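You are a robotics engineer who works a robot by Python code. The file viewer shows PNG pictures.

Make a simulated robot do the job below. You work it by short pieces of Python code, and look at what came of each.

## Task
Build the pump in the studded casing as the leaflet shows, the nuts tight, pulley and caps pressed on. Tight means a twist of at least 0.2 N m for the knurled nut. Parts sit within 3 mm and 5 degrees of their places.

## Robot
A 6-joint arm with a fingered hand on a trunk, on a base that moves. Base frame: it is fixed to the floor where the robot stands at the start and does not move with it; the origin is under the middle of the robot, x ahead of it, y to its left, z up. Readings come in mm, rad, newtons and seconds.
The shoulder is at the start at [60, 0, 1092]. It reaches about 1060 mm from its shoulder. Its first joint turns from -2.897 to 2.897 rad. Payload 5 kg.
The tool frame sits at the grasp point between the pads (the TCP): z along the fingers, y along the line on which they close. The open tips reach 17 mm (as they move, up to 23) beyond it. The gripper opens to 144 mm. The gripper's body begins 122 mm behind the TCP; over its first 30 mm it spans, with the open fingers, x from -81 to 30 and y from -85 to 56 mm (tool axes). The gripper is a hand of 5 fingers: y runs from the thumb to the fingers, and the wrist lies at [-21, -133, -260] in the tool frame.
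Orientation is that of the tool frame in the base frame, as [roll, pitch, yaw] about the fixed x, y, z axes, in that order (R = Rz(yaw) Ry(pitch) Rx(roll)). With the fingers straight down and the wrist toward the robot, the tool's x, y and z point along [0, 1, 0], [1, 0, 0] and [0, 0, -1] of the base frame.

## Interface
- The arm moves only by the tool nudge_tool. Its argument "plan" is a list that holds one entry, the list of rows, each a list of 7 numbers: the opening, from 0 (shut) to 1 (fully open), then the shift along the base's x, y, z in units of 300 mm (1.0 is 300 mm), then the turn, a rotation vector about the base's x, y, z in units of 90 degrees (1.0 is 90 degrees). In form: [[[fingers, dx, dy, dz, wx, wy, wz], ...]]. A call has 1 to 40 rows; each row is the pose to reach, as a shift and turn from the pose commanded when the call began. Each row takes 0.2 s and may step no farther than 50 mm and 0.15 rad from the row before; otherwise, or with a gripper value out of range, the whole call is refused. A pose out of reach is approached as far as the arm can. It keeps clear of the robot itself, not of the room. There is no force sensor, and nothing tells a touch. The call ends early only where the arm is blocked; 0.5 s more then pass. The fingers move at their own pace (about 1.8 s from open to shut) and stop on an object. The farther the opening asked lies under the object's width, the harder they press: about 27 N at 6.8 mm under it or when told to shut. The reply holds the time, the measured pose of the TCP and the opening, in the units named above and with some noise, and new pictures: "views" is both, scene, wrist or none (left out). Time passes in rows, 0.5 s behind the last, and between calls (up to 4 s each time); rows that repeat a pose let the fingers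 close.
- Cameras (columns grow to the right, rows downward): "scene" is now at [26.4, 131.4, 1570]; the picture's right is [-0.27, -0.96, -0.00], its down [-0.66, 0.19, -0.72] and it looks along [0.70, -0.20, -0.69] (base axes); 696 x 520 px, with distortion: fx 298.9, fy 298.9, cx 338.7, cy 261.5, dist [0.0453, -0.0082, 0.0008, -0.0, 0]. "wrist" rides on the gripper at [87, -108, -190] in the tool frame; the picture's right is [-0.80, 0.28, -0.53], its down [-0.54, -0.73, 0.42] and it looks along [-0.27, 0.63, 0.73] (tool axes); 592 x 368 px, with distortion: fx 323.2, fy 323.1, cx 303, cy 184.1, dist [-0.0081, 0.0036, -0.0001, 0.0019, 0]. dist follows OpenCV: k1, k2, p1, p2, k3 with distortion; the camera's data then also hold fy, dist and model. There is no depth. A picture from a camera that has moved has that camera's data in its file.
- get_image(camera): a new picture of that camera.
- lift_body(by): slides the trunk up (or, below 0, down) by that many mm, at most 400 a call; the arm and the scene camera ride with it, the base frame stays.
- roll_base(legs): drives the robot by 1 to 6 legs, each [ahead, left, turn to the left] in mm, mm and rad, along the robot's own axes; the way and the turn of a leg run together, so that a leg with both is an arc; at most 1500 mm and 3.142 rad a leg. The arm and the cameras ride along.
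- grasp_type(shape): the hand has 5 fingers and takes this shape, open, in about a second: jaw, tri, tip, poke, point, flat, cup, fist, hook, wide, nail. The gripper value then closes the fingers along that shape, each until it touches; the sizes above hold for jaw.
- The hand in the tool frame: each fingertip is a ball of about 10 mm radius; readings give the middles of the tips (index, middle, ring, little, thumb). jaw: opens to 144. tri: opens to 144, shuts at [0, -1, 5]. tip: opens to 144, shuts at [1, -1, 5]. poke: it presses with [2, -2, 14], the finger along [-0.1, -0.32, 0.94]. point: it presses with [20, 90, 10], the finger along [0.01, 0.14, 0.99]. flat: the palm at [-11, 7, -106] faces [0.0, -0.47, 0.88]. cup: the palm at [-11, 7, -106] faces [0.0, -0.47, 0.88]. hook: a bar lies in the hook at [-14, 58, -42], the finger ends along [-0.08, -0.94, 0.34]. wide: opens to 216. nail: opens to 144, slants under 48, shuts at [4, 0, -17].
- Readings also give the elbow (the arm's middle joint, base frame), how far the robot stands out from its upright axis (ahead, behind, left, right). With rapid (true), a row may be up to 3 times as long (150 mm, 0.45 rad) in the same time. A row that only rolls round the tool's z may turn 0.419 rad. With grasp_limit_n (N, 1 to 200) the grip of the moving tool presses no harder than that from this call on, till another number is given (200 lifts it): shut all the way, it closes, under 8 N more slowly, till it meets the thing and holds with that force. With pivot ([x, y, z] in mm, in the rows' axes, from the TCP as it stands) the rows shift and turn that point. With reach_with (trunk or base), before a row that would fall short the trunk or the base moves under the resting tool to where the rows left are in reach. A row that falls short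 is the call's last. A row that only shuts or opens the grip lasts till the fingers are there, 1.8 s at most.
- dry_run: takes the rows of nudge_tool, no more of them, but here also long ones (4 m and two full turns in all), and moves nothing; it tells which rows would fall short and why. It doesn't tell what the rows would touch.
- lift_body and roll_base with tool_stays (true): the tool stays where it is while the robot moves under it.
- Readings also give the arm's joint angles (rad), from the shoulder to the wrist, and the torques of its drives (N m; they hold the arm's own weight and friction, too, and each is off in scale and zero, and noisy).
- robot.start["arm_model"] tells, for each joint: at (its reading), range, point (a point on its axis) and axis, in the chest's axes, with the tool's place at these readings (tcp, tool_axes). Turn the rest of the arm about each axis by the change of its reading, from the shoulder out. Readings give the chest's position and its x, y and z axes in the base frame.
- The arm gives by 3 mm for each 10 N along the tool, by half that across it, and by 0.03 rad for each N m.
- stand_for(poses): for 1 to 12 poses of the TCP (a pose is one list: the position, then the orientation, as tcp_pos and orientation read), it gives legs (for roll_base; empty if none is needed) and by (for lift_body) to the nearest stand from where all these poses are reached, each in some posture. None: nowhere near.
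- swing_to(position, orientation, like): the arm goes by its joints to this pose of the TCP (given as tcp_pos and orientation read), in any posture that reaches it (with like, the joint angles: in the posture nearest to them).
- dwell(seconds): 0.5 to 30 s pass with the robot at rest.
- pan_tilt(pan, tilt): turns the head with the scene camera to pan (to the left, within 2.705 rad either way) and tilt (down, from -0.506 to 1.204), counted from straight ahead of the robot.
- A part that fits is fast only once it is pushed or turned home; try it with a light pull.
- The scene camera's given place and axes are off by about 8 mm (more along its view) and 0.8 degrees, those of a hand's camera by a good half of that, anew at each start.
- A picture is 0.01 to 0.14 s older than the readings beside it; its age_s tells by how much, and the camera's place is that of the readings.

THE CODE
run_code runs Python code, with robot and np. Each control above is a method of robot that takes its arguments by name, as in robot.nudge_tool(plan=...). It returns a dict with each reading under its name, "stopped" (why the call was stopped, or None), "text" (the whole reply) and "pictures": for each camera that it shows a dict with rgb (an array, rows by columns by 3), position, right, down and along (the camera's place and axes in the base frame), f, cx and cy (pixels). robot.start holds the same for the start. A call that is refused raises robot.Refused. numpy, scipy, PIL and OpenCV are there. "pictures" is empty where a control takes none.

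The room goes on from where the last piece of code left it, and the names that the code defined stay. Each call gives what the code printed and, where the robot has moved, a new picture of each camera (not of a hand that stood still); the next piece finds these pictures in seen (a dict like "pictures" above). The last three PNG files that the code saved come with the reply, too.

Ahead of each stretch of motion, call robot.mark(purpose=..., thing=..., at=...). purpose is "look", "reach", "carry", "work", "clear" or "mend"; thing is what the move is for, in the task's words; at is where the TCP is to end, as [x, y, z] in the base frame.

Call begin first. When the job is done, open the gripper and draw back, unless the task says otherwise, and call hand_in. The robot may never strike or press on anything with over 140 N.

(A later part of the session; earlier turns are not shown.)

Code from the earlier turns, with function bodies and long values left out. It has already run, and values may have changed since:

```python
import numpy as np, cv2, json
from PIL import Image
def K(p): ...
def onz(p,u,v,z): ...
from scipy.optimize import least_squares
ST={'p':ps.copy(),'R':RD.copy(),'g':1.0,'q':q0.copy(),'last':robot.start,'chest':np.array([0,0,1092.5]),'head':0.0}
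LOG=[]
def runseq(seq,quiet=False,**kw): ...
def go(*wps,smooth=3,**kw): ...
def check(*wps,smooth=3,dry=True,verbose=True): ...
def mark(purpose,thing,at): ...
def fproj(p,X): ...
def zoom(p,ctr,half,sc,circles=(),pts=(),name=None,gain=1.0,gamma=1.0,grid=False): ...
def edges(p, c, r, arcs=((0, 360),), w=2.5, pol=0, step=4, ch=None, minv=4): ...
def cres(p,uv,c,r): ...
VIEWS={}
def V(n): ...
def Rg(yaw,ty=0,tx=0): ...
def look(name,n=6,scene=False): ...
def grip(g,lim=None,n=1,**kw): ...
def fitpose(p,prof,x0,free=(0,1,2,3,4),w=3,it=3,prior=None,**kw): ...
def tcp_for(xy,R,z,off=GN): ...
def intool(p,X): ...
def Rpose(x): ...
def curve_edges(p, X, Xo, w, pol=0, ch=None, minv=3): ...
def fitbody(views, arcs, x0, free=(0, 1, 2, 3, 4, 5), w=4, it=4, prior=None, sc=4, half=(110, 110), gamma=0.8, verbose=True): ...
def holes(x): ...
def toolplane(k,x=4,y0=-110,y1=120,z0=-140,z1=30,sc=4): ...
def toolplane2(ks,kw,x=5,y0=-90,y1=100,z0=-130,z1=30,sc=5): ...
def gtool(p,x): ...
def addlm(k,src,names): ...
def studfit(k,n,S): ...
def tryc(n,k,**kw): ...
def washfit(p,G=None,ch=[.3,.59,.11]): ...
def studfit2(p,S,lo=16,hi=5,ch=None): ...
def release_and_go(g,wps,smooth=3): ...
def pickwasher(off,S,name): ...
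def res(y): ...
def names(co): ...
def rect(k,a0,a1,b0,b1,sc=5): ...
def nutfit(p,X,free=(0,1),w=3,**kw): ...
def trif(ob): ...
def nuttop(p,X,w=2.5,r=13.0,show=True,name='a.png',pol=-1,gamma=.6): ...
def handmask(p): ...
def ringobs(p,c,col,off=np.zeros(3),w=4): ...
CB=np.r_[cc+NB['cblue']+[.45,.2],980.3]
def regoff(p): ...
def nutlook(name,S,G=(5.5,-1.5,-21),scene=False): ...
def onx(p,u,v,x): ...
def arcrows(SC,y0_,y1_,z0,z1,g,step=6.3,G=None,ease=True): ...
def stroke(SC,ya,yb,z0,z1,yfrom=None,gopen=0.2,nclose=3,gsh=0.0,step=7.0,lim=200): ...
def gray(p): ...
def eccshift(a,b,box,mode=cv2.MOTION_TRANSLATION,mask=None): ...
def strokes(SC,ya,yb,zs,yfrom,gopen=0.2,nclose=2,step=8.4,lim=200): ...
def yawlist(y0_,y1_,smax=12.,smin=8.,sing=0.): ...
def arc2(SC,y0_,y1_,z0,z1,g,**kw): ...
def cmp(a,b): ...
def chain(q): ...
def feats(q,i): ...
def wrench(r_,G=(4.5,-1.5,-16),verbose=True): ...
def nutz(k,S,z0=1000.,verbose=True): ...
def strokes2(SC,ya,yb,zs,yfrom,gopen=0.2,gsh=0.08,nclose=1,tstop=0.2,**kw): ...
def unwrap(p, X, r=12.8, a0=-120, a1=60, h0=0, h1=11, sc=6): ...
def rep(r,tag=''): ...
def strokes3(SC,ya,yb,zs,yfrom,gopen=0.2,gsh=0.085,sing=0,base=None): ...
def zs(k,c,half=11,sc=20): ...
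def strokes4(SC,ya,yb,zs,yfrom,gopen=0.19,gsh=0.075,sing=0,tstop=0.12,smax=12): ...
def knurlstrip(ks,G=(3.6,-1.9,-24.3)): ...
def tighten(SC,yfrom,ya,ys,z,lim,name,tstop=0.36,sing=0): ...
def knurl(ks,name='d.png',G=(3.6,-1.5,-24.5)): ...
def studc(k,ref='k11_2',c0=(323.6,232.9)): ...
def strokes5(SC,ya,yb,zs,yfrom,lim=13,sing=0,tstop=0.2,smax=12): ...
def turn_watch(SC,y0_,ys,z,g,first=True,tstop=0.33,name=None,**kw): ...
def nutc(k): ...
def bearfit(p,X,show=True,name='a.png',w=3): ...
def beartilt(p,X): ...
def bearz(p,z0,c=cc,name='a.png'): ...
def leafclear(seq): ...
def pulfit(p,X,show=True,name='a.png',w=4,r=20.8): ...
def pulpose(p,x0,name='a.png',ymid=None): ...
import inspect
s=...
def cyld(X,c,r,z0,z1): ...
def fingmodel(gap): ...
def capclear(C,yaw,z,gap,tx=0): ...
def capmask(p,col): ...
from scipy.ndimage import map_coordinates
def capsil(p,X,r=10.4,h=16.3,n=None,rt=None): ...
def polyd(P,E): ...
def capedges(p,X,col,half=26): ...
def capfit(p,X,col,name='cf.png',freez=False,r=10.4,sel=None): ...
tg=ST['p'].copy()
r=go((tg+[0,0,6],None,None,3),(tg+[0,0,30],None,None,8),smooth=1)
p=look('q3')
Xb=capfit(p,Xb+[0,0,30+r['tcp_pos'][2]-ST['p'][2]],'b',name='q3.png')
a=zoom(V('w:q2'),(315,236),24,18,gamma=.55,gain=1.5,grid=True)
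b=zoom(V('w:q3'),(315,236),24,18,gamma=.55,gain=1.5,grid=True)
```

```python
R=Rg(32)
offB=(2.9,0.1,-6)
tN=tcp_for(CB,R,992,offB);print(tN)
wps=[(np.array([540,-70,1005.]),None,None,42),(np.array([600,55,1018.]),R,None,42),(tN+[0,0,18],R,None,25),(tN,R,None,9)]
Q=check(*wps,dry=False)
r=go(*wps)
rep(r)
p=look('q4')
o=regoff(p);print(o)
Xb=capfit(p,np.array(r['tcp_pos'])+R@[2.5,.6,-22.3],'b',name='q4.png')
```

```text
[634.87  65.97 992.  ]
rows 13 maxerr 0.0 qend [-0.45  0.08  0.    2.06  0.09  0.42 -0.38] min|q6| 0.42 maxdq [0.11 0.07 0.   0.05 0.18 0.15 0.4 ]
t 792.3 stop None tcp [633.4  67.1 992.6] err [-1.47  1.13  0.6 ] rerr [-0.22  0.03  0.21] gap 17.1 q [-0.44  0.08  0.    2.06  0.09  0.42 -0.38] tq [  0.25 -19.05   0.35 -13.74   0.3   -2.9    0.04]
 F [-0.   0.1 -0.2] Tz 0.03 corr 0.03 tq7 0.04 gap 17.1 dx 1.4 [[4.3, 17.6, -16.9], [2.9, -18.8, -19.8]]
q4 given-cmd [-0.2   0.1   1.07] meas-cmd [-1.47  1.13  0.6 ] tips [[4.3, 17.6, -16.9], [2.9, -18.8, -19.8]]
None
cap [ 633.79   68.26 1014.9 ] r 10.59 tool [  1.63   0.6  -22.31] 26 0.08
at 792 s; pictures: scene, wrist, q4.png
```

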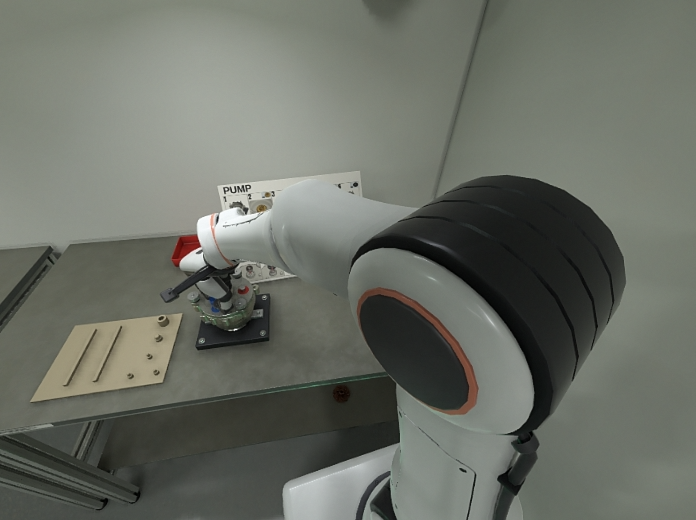

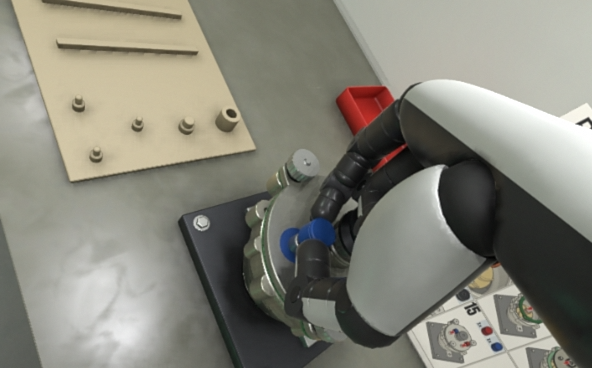

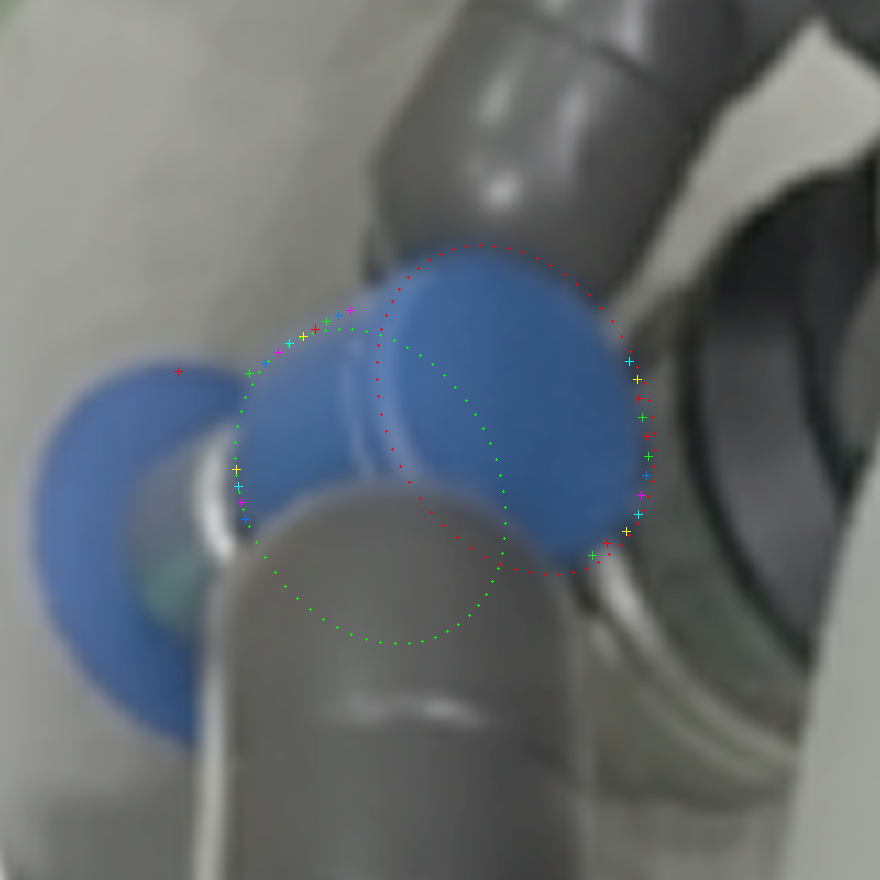

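```python
def ringfit(p,C,col,sel,r=13.75):
    m=capmask(p,col);C=np.array(C,float)
    for it in range(3):
        E=[]
        for a in np.radians(np.arange(0,360,5.)):
            t=np.arange(-3,3,.1);uv=fproj(p,C+np.outer(r+t,[np.cos(a),np.sin(a),0]))
            if not sel(uv[[0,-1]]).all(): continue
            val=map_coordinates(m,[uv[:,1],uv[:,0]],order=1);i,o_=val[:10].mean(),val[-10:].mean()
            if i-o_<.35: continue
            k=np.where(val<o_+.42*(i-o_))[0][0];E.append(uv[k])
        E=np.array(E);s=least_squares(lambda y:cres(p,E,np.r_[y[:2],C[2]],y[2]),[*C[:2],r],loss='cauchy',f_scale=.25)
        C=np.r_[s.x[:2],C[2]]
    s2=least_squares(lambda y:cres(p,E,np.r_[y[:2],C[2]],r),C[:2],loss='cauchy',f_scale=.25)
    print('ring',C,'r',s.x[2].round(2),len(E),'fixed r',s2.x,'tool',intool(p,C));return C,E
Cr,E=ringfit(p,CB,'b',lambda uv:uv[:,0]<296)
zoom(p,(303,240),36,12,circles=[(Cr,13.75),(Cr,7),(Cr+[0,0,10],7),(Xb-[0,0,16.3],10.4)],pts=list(E),gamma=.6,name='q4b.png')
for n in ('q3','q4'):
    v=V('w:'+n);print(n,intool(v,v['position']),fproj(v,v['tcp']))
a=zoom(V('w:q3'),(315,236),24,18,gamma=.55,gain=1.5,grid=True);b=zoom(V('w:q4'),(315,236),24,18,gamma=.55,gain=1.5,grid=True)
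Image.fromarray(np.hstack([a,b])).save('cmp3.png')
```

```text
ring [632.74  69.44 980.3 ] r 13.88 36 fixed r [632.62  69.56] tool [ 3.24  0.39 12.29]
q3 [  90.6  -116.9  -189.82] [307.69 242.28]
q4 [  90.6  -116.9  -189.82] [306.39 242.46]
at 792 s; pictures: q4b.png, cmp3.png
```

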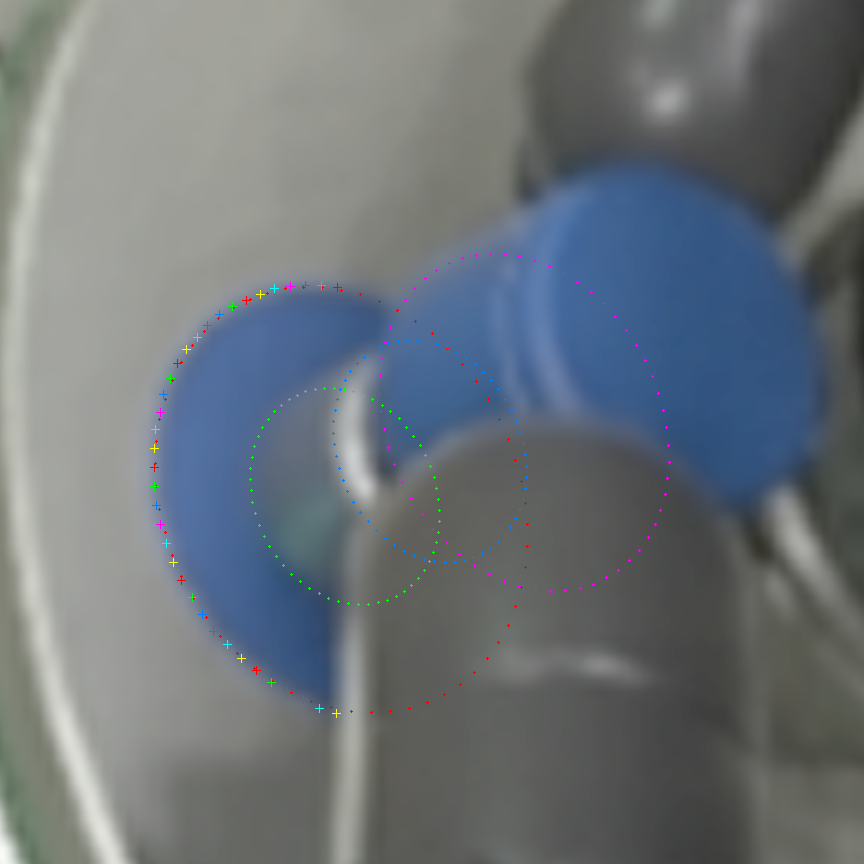

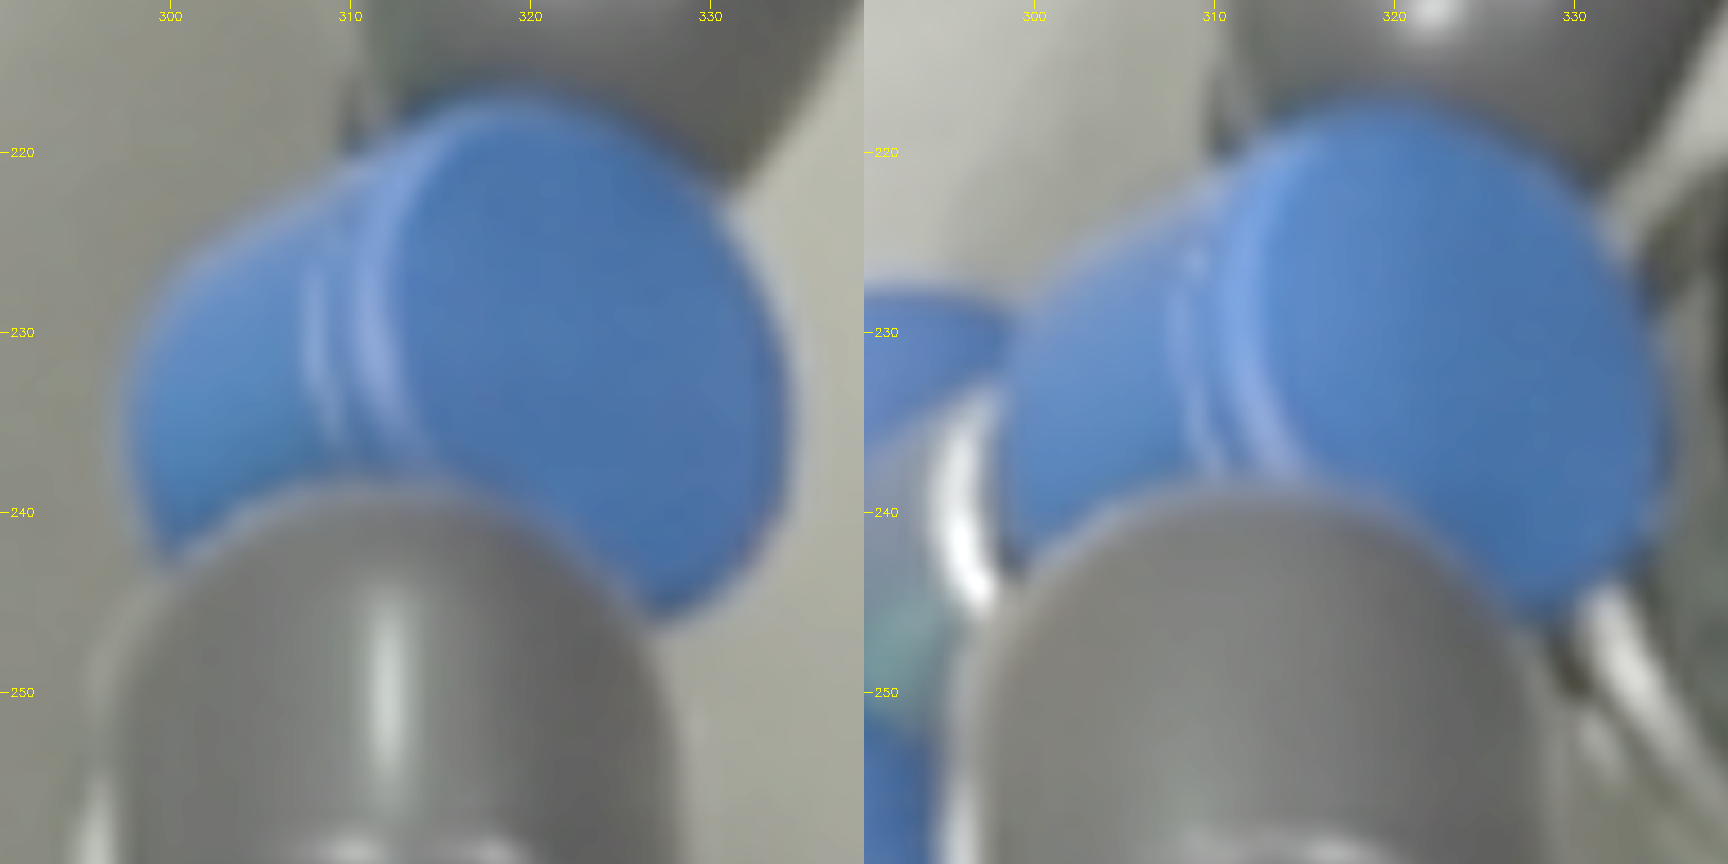

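```python
tg=ST['p'].copy();tg[:2]+=[-0.3,0.7];tg[2]=981
r=go((tg+[0,0,6],None,None,3),(tg,None,None,2),smooth=1)
rep(r)
p=look('q5')
Cr,E=ringfit(p,CB,'b',lambda uv:uv[:,0]<297)
zoom(p,(310,236),36,12,circles=[(Cr,13.75),(Cr,7),(Cr+[0,0,r['tcp_pos'][2]+6-980.3],10.4)],gamma=.6,name='q5.png');
```

```text
t 793.5 stop None tcp [634.6  68.3 987.4] err [0.03 1.63 6.4 ] rerr [ 0.09 -1.    0.1 ] gap 17.1 q [-0.45  0.09  0.    2.08  0.1   0.38 -0.38] tq [  0.91 -13.47   0.32  -8.52  -0.05  -0.73  -0.02]
 F [-0.3 -7.4  5. ] Tz 0.27 corr 0.26 tq7 -0.02 gap 17.1 dx 1.4 [[4.3, 17.6, -16.9], [2.9, -18.8, -19.8]]
q5 given-cmd [0.62 2.2  6.09] meas-cmd [0.03 1.63 6.4 ] tips [[4.3, 17.6, -16.9], [2.9, -18.8, -19.8]]
ring [631.08  68.89 980.3 ] r 13.85 30 fixed r [631.    68.99] tool [ 2.68 -2.76  5.41]
at 794 s; pictures: scene, wrist, q5.png
```

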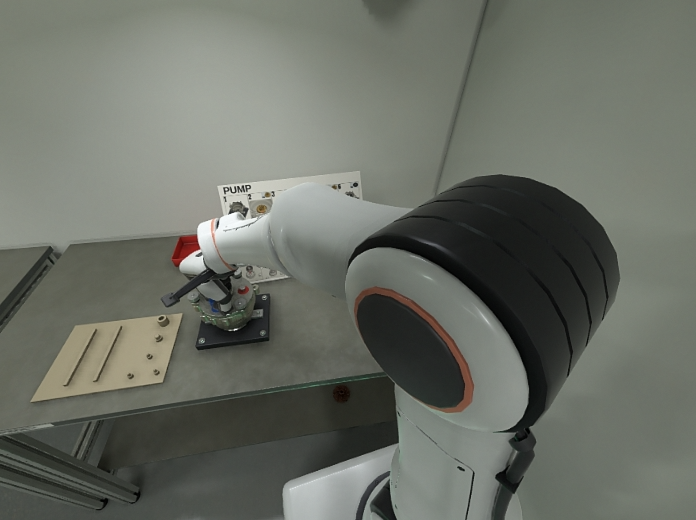

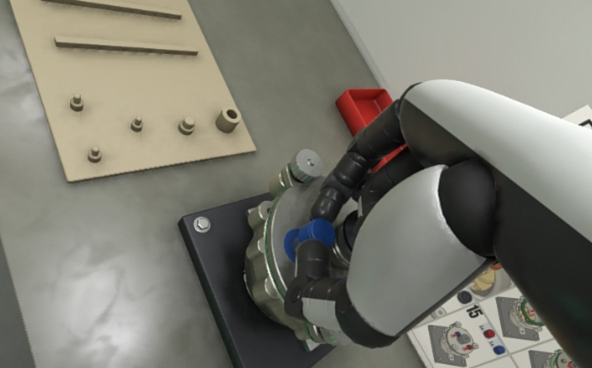

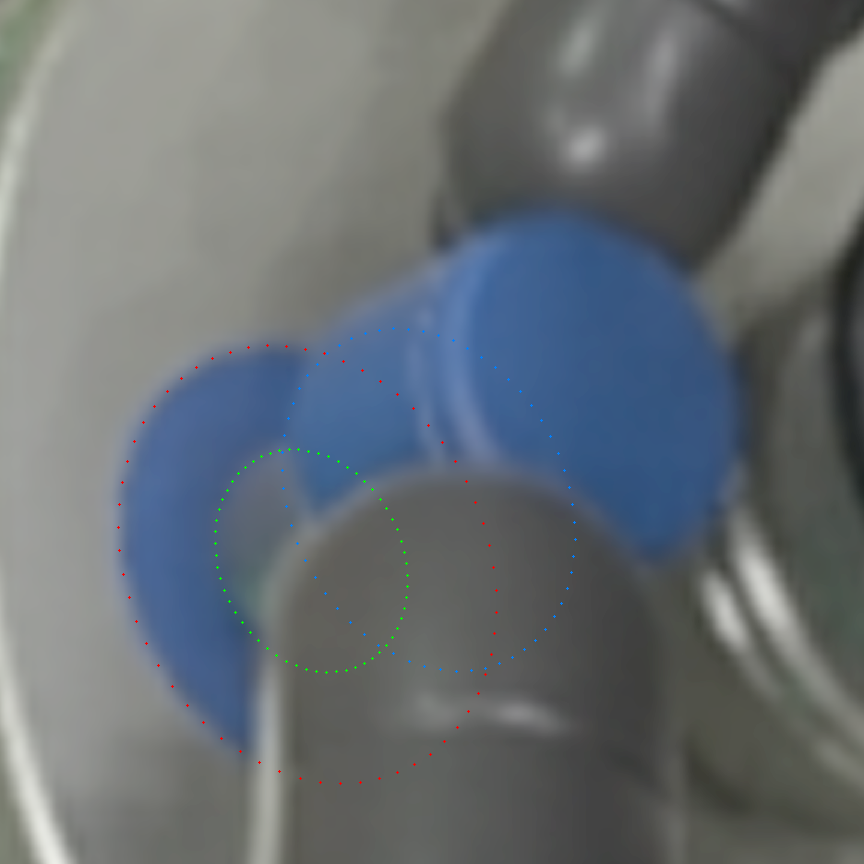

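```python
p=V('w:q5')
for k in ('position','right','down','along'): print(k,p[k],p['given'][k] if 'given' in p else VIEWS['w:q5']['given'][k])
print(LOG[-1]['fingertips'])
def rayt(p,uv):
    a=intool(p,p['position']);b=intool(p,onz(p,uv,900.));return a,(b-a)/np.linalg.norm(b-a)
for uv in [(352,226),(350,237),(370,195),(385,175)]:
    a,d=rayt(p,uv)
    print(uv,[(a+d*(x-a[0])/d[0]).round(0).tolist() for x in (-8,-12,-16,-20)])
zoom(p,(355,215),60,8,gamma=.45,grid=True,circles=[((670,49.4,1023),20.8),((670,49.4,1006.5),20.8)],name='q5b.png')
s=robot.get_image(camera='scene')['pictures']['scene']
Image.fromarray(s['rgb'][240:350,160:290]).resize((1040,880),Image.BICUBIC).save('q5s.png')
s2=V('s:p13');Image.fromarray(s2['rgb'][210:320,160:290]).resize((1040,880),Image.BICUBIC).save('p13s.png')
```

```text
position [ 485.17   82.43 1173.69] [ 493.7   85.  1174.1]
right [ 0.66 -0.52  0.54] [ 0.66 -0.52  0.54]
down [-0.32 -0.85 -0.42] [-0.32 -0.85 -0.43]
along [ 0.68  0.1  -0.72] [ 0.68  0.11 -0.72]
[[4.3, 17.6, -16.9], [-12.1, -2.3, -82.8], [-35.7, -7.3, -91.8], [-52.6, -8.7, -100.5], [2.9, -18.8, -19.8]]
Traceback (most recent call last):
  File "code296", line 7, in <module>
    a,d=rayt(p,uv)
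        ~~~~^^^^^^
  File "code296", line 5, in rayt
    a=intool(p,p['position']);b=intool(p,onz(p,uv,900.));return a,(b-a)/np.linalg.norm(b-a)
                                         ~~~^^^^^^^^^^^
TypeError: onz() missing 1 required positional argument: 'z'
at 794 s; pictures: none, as the robot has not moved
```

```python
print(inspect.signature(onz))
def rayt(p,uv):
    a=intool(p,p['position']);b=intool(p,onz(p,uv[0],uv[1],900.));return a,(b-a)/np.linalg.norm(b-a)
for uv in [(352,226),(350,237),(370,195),(385,175)]:
    a,d=rayt(p,uv)
    print(uv,[(a+d*(x-a[0])/d[0]).round(0).tolist() for x in (-8,-12,-16,-20)])
zoom(p,(355,215),60,8,gamma=.45,grid=True,circles=[((668,49.4,1023),20.8),((668,49.4,1006.5),20.8)],name='q5b.png')
s=robot.get_image(camera='scene')['pictures']['scene']
Image.fromarray(s['rgb'][240:350,160:290]).resize((1040,880),Image.BICUBIC).save('q5s.png')
s2=V('s:p13');Image.fromarray(s2['rgb'][210:320,160:290]).resize((1040,880),Image.BICUBIC).save('p13s.png')
```

```text
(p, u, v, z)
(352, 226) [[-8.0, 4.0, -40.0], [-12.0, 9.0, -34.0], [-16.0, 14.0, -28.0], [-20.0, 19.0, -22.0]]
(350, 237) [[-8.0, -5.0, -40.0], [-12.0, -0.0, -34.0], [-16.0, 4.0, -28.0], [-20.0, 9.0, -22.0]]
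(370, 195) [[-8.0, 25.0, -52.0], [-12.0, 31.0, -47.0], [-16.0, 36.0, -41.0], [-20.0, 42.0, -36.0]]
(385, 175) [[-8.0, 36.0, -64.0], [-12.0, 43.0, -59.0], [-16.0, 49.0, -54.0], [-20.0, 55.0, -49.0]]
at 794 s; pictures: q5b.png, q5s.png, p13s.png
```

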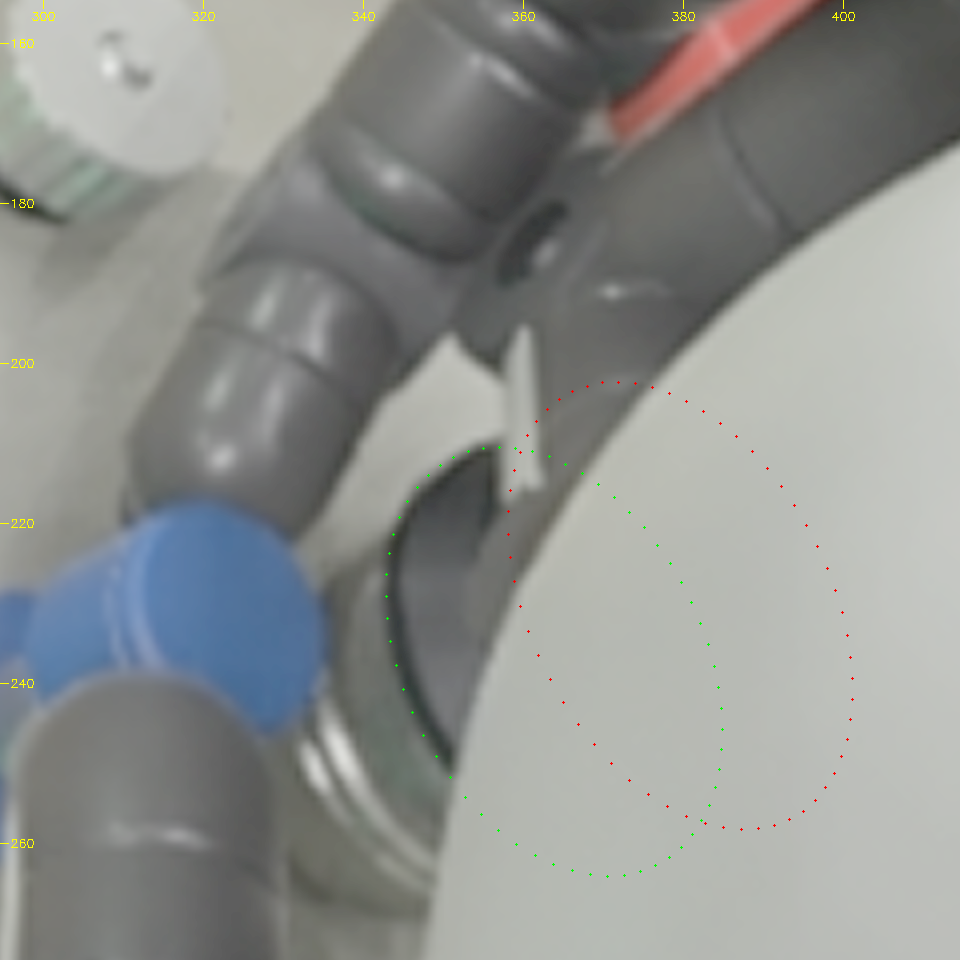

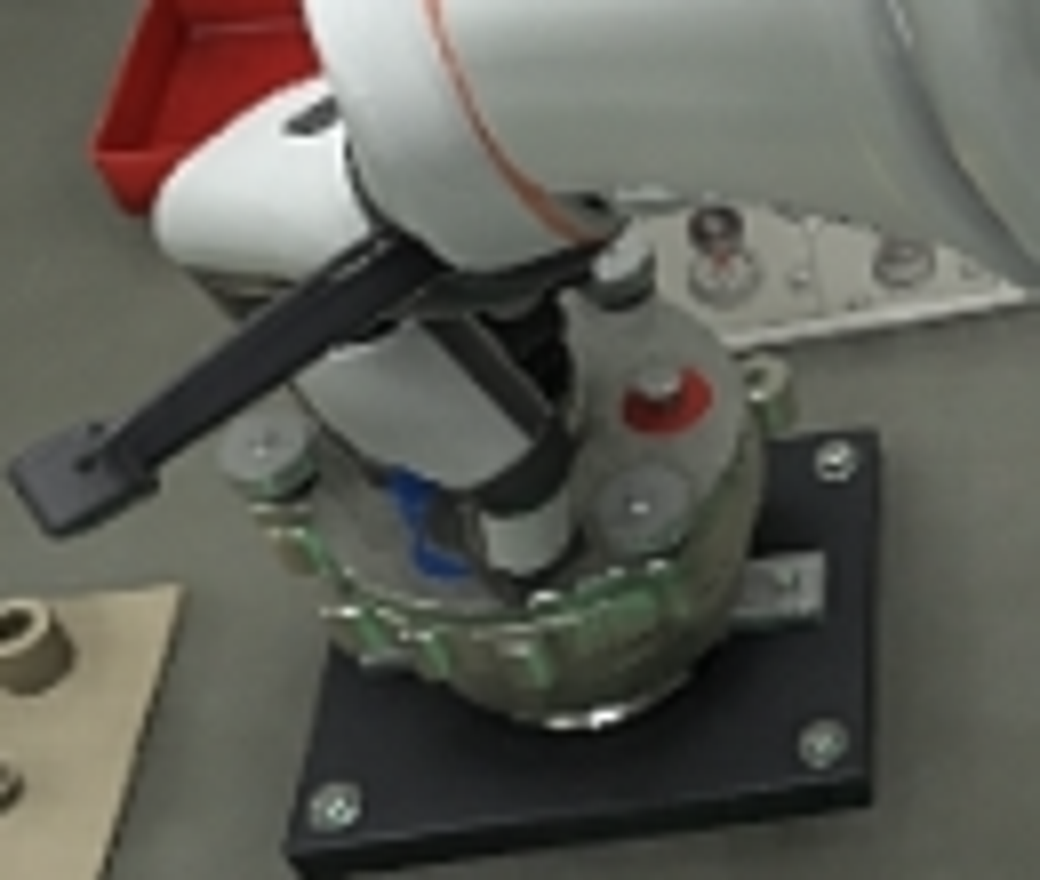

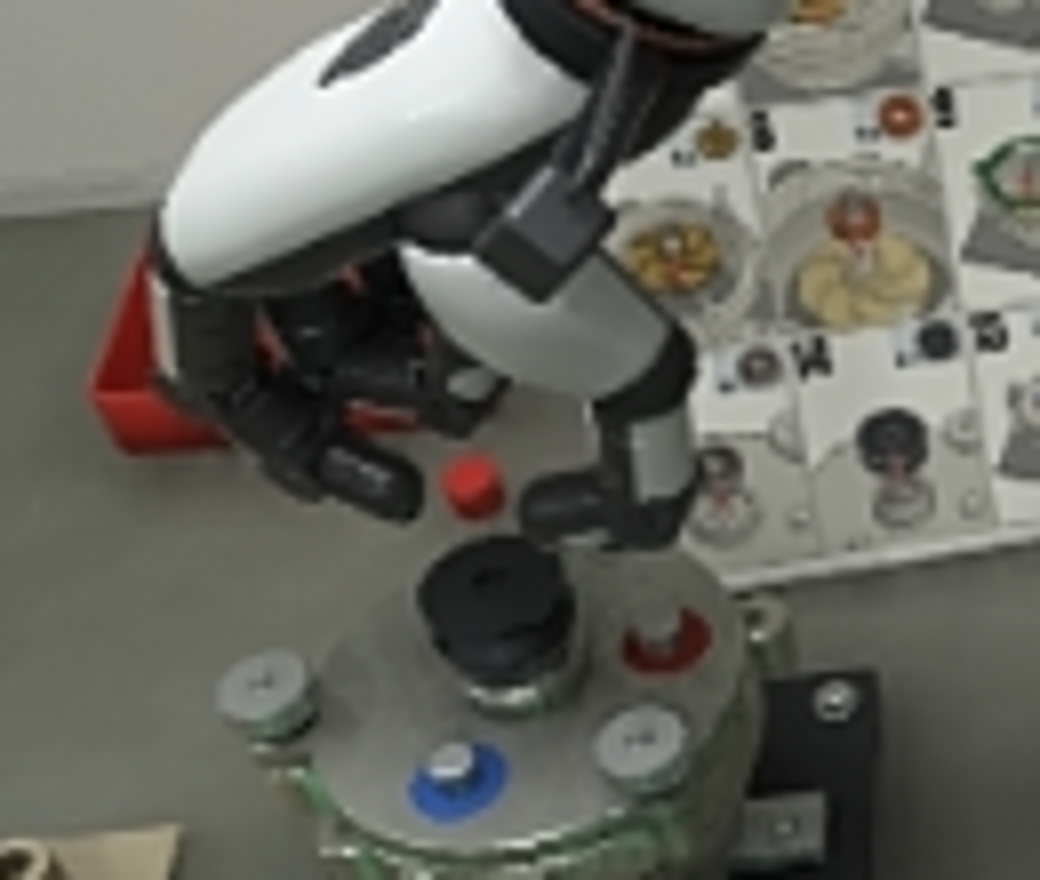

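```python
for r in LOG[-6:]: print(r['time'],r['fingertips'],r['joint torques'],r['tcp_pos'])
ims=[zoom(V('w:'+n),(358,212),30,10,gamma=.4,grid=True) for n in ('q3','q4','q5')]
ims2=[zoom(V('w:'+n),(308,236),30,10,gamma=.6,grid=True) for n in ('q3','q4','q5')]
Image.fromarray(np.vstack([np.hstack(ims),np.hstack(ims2)])).save('cmp4.png')
```

```text
784.8 [[3.7, 26.0, -16.0], [-11.7, -5.9, -66.2], [-34.5, -10.0, -78.9], [-51.4, -11.9, -87.6], [2.8, -26.4, -18.2]] [0.15, -14.51, 0.32, -10.54, 1.44, 1.5, 0.02] [534.5, -90.2, 892.7]
785.9 [[3.7, 26.0, -16.0], [-11.7, -5.9, -66.2], [-34.5, -10.0, -78.9], [-51.4, -11.9, -87.6], [2.8, -26.4, -18.2]] [0.69, -15.9, 0.12, -9.14, 1.31, 1.75, 0.01] [535.6, -91.2, 856.4]
787.8 [[4.3, 17.6, -16.9], [-12.1, -3.9, -83.1], [-36.3, -8.0, -92.4], [-52.6, -8.7, -100.5], [2.9, -18.8, -19.8]] [0.22, -15.26, 0.37, -9.53, 1.21, 1.89, 0.03] [535.5, -91.2, 856.8]
789.3 [[4.3, 17.6, -16.9], [-12.1, -2.3, -82.8], [-35.7, -7.3, -91.8], [-52.6, -8.7, -100.5], [2.9, -18.8, -19.8]] [-0.04, -14.81, 0.29, -10.25, 1.3, 1.44, 0.02] [535.1, -89.3, 887.0]
792.3 [[4.3, 17.6, -16.9], [-12.1, -2.3, -82.8], [-35.7, -7.3, -91.8], [-52.6, -8.7, -100.5], [2.9, -18.8, -19.8]] [0.25, -19.05, 0.35, -13.74, 0.3, -2.9, 0.04] [633.4, 67.1, 992.6]
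793.5 [[4.3, 17.6, -16.9], [-12.1, -2.3, -82.8], [-35.7, -7.3, -91.8], [-52.6, -8.7, -100.5], [2.9, -18.8, -19.8]] [0.91, -13.47, 0.32, -8.52, -0.05, -0.73, -0.02] [634.6, 68.3, 987.4]
at 794 s; pictures: cmp4.png
```

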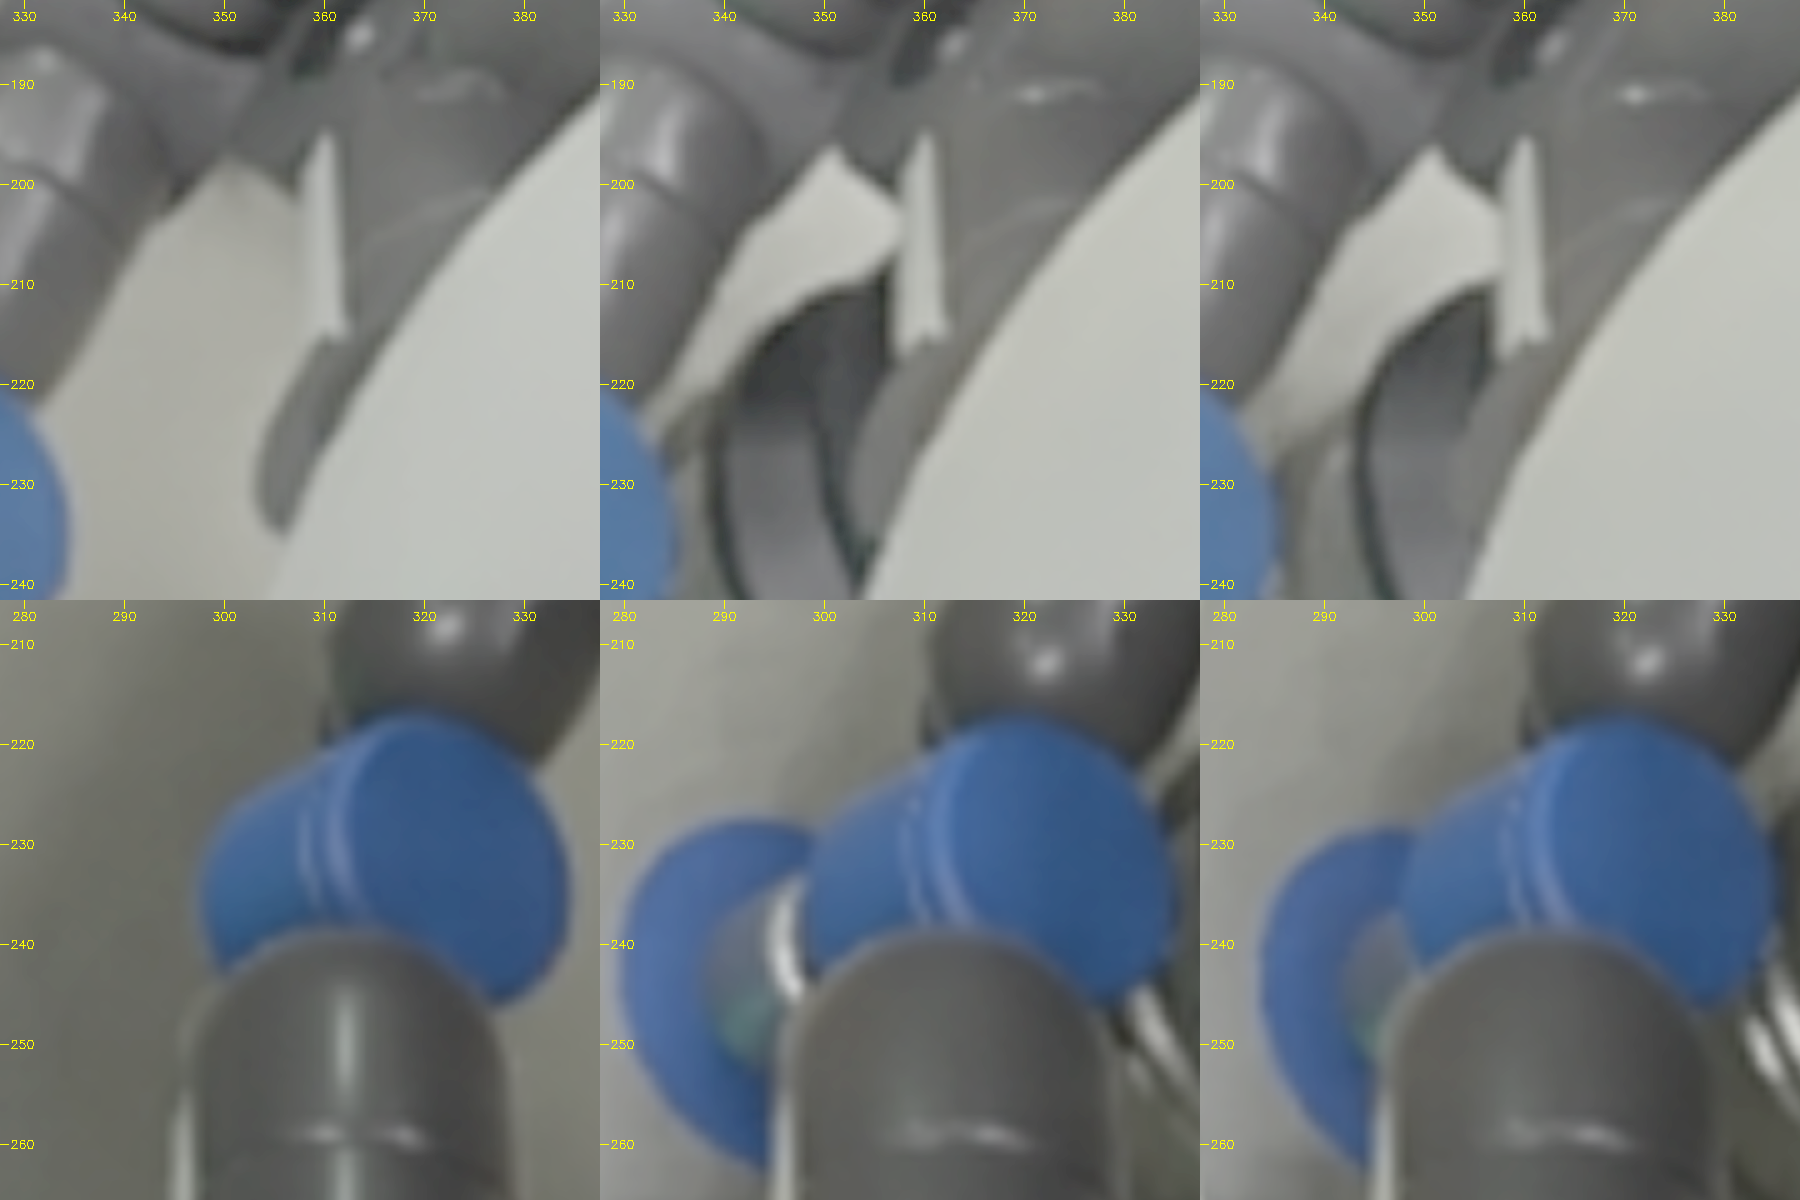

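```python
R=Rg(48,-6)
cbm=np.array([633.1,69.2,995.5])
tg=cbm-R@np.array([2.9,0.1,-6]);print(tg)
mark('mend','blue cap',tg)
p0=ST['p'].copy()
wps=[(np.r_[p0[:2],990.5],None,None,5),(tg,R,None,5,0.08)]
Q=check(*wps,smooth=1,dry=False)
r=go(*wps,smooth=1)
rep(r)
p=look('q6')
Cr,E=ringfit(p,CB,'b',lambda uv:uv[:,0]<296)
def fromtool(p,Xt):
    o=intool(p,np.zeros(3));M=np.array([intool(p,e*100.)-o for e in np.eye(3)]).T/100;return np.linalg.solve(M,np.array(Xt)-o)
cb_=fromtool(p,[2.7,.2,-6]);print('cap bottom',cb_,'ring-cap',Cr-cb_)
zoom(p,(310,236),40,11,circles=[(Cr,13.75),(Cr+[0,0,10.5],7),(cb_,10.4)],gamma=.6,name='q6.png');
```

```text
[635.64  66.78 989.84]
rows 6 maxerr 0.0 qend [-0.42  0.1   0.    2.04  0.32  0.46 -0.92] min|q6| 0.41 maxdq [0.01 0.01 0.   0.01 0.07 0.03 0.14]
t 795.3 stop None tcp [635.7  68.3 989.2] err [ 0.06  1.52 -0.64] rerr [ 0.    0.05 -0.09] gap 17.1 q [-0.43  0.1   0.    2.05  0.32  0.46 -0.91] tq [ -0.17 -18.67   0.26 -13.92   0.54  -2.28   0.04]
 F [0.  1.4 0.2] Tz -0.03 corr -0.03 tq7 0.04 gap 17.1 dx 1.4 [[4.3, 17.6, -16.9], [2.9, -18.8, -19.8]]
q6 given-cmd [-1.39  1.63 -1.29] meas-cmd [ 0.06  1.52 -0.64] tips [[4.3, 17.6, -16.9], [2.9, -18.8, -19.8]]
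ring [632.26  69.34 980.3 ] r 13.73 34 fixed r [632.28  69.33] tool [ 4.04 -0.98  8.49]
cap bottom [632.93  70.33 994.85] ring-cap [ -0.68  -0.99 -14.55]
at 795 s; pictures: scene, wrist, q6.png
```

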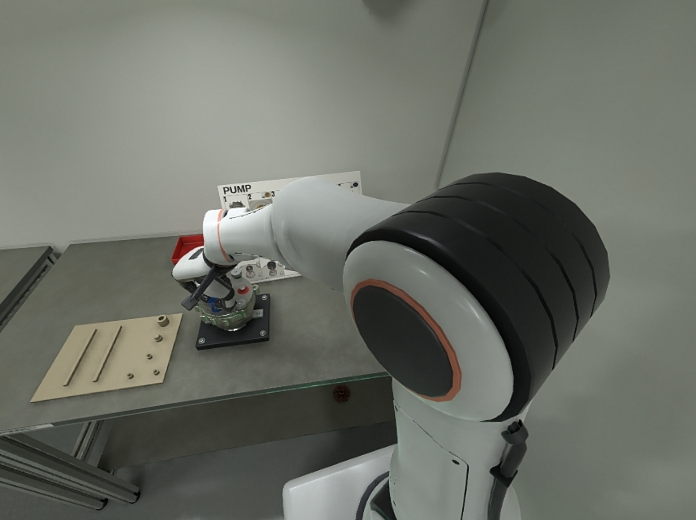

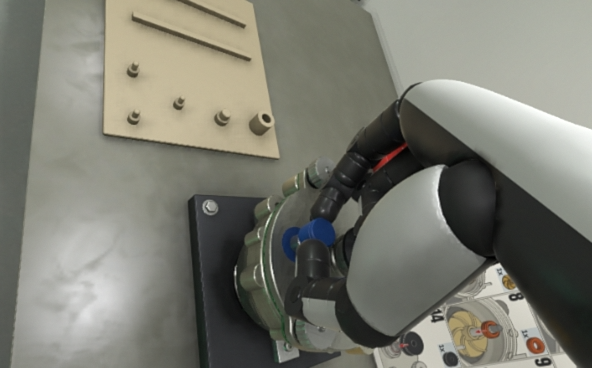

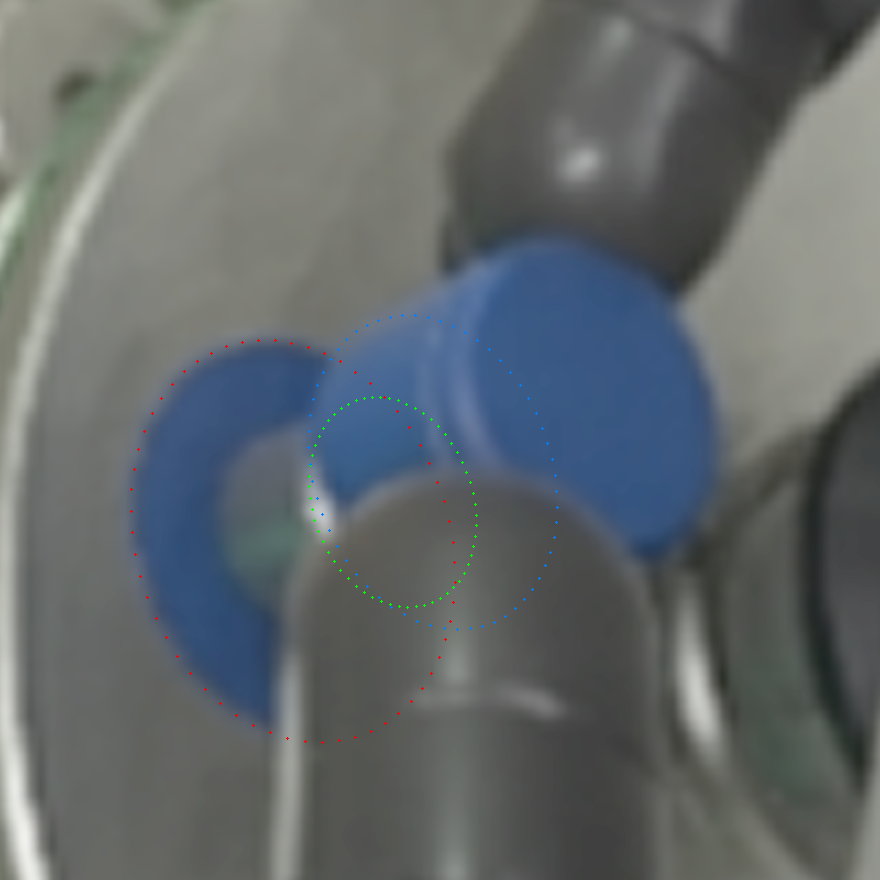

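```python
tg=ST['p'].copy();tg[:2]+=[-0.5,-1.0]
mark('carry','blue cap',[tg[0],tg[1],982])
r=go((tg-[0,0,1.5],None,None,3),(np.r_[tg[:2],982.],None,None,2.2),smooth=1)
rep(r)
p=look('q7')
Cr,E=ringfit(p,CB,'b',lambda uv:uv[:,0]<297)
cb_=fromtool(p,[2.7,.2,-6]);print('cap bottom',cb_,'ring-cap',Cr-cb_)
zoom(p,(310,236),40,11,circles=[(Cr,13.75),(Cr+[0,0,10.5],7),(cb_,10.4)],gamma=.6,name='q7.png');
```

```text
t 796.5 stop None tcp [635.3  66.3 984.4] err [0.16 0.52 2.4 ] rerr [ 0.05  0.01 -0.2 ] gap 14.2 q [-0.42  0.1   0.    2.05  0.34  0.44 -0.93] tq [ -0.19 -17.51   0.12 -11.6    0.68  -1.41   0.03]
 F [ 1.7 -1.7  1.3] Tz 0.00 corr 0.03 tq7 0.03 gap 14.2 dx 0.9 [[3.8, 15.7, -16.1], [2.9, -18.6, -18.5]]
q7 given-cmd [0.57 1.23 2.09] meas-cmd [0.16 0.52 2.4 ] tips [[3.8, 15.7, -16.1], [2.9, -18.6, -18.5]]
ring [632.72  68.36 980.3 ] r 13.86 25 fixed r [632.61  68.42] tool [ 3.64 -0.33  3.07]
cap bottom [633.07  68.75 989.41] ring-cap [-0.35 -0.39 -9.11]
at 796 s; pictures: scene, wrist, q7.png
```

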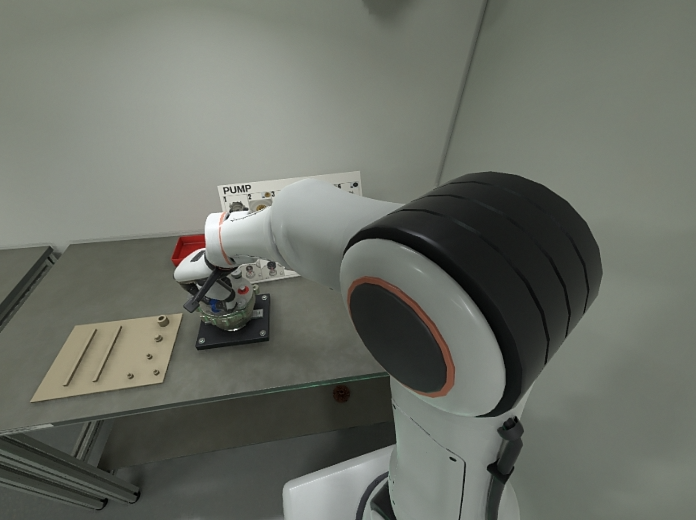

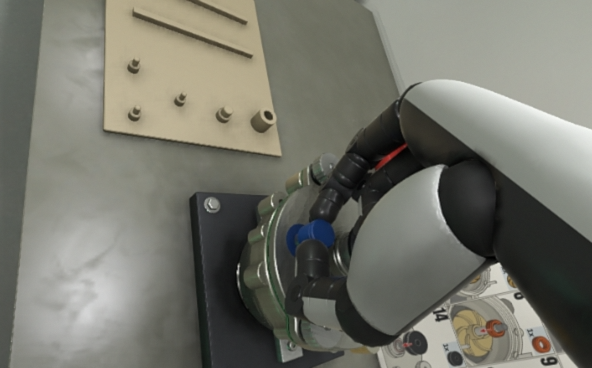

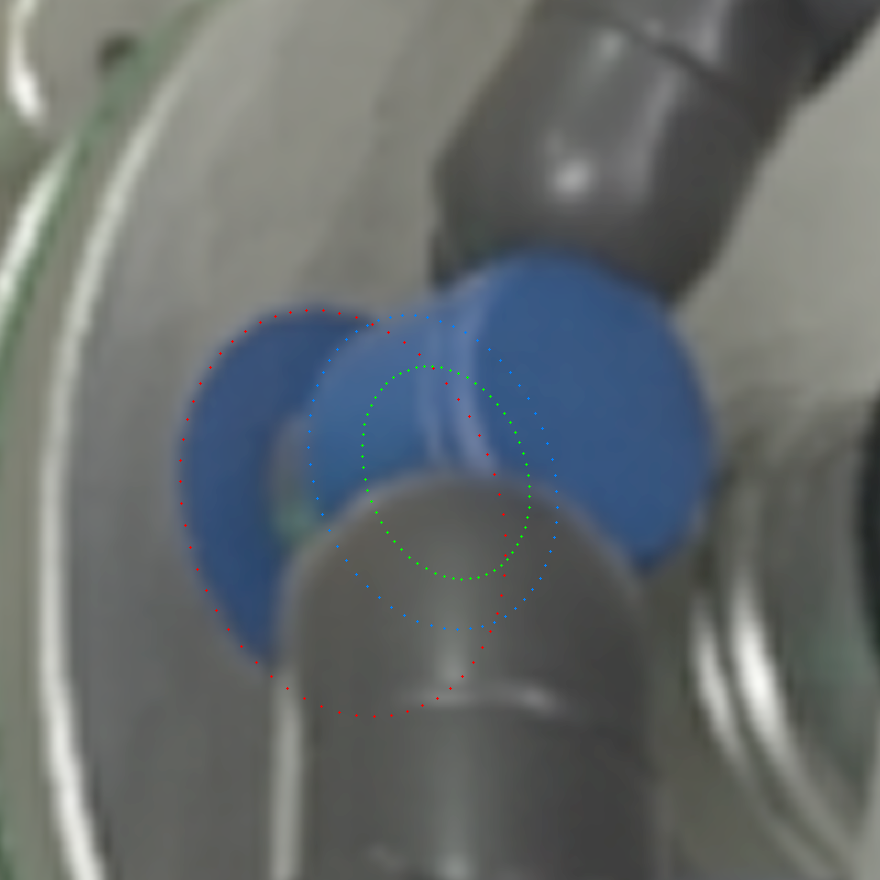

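```python
p0=ST['p'].copy();R=ST['R']
seq=[(p0+[0,0,1],R,0.2)]*2
r=runseq(seq,grasp_limit_n=200)
rep(r)
p=look('q8')
Cr,E=ringfit(p,CB,'b',lambda uv:uv[:,0]<297)
zoom(p,(310,236),40,11,circles=[(Cr,13.75),(Cr,10.4),(Cr+[0,0,16.3],10.4)],gamma=.6,name='q8.png');
```

```text
t 797.4 stop None tcp [634.9  67.3 981.5] err [-0.24  1.52 -1.5 ] rerr [ 0.16  0.22 -0.32] gap 23.0 q [-0.42  0.1   0.    2.06  0.35  0.45 -0.93] tq [  0.34 -18.62   0.07 -13.85   0.55  -1.98   0.05]
 F [-0.1 -0.5 -1.1] Tz 0.03 corr 0.02 tq7 0.05 gap 23.0 dx 0.0 [[3.3, 23.6, -16.2], [3.3, -23.6, -17.5]]
q8 given-cmd [-1.33  0.22 -0.83] meas-cmd [-0.24  1.52 -1.5 ] tips [[3.3, 23.6, -16.2], [3.3, -23.6, -17.5]]
ring [632.51  69.33 980.3 ] r 13.64 23 fixed r [632.63  69.27] tool [3.61 0.65 1.41]
at 797 s; pictures: scene, wrist, q8.png
```

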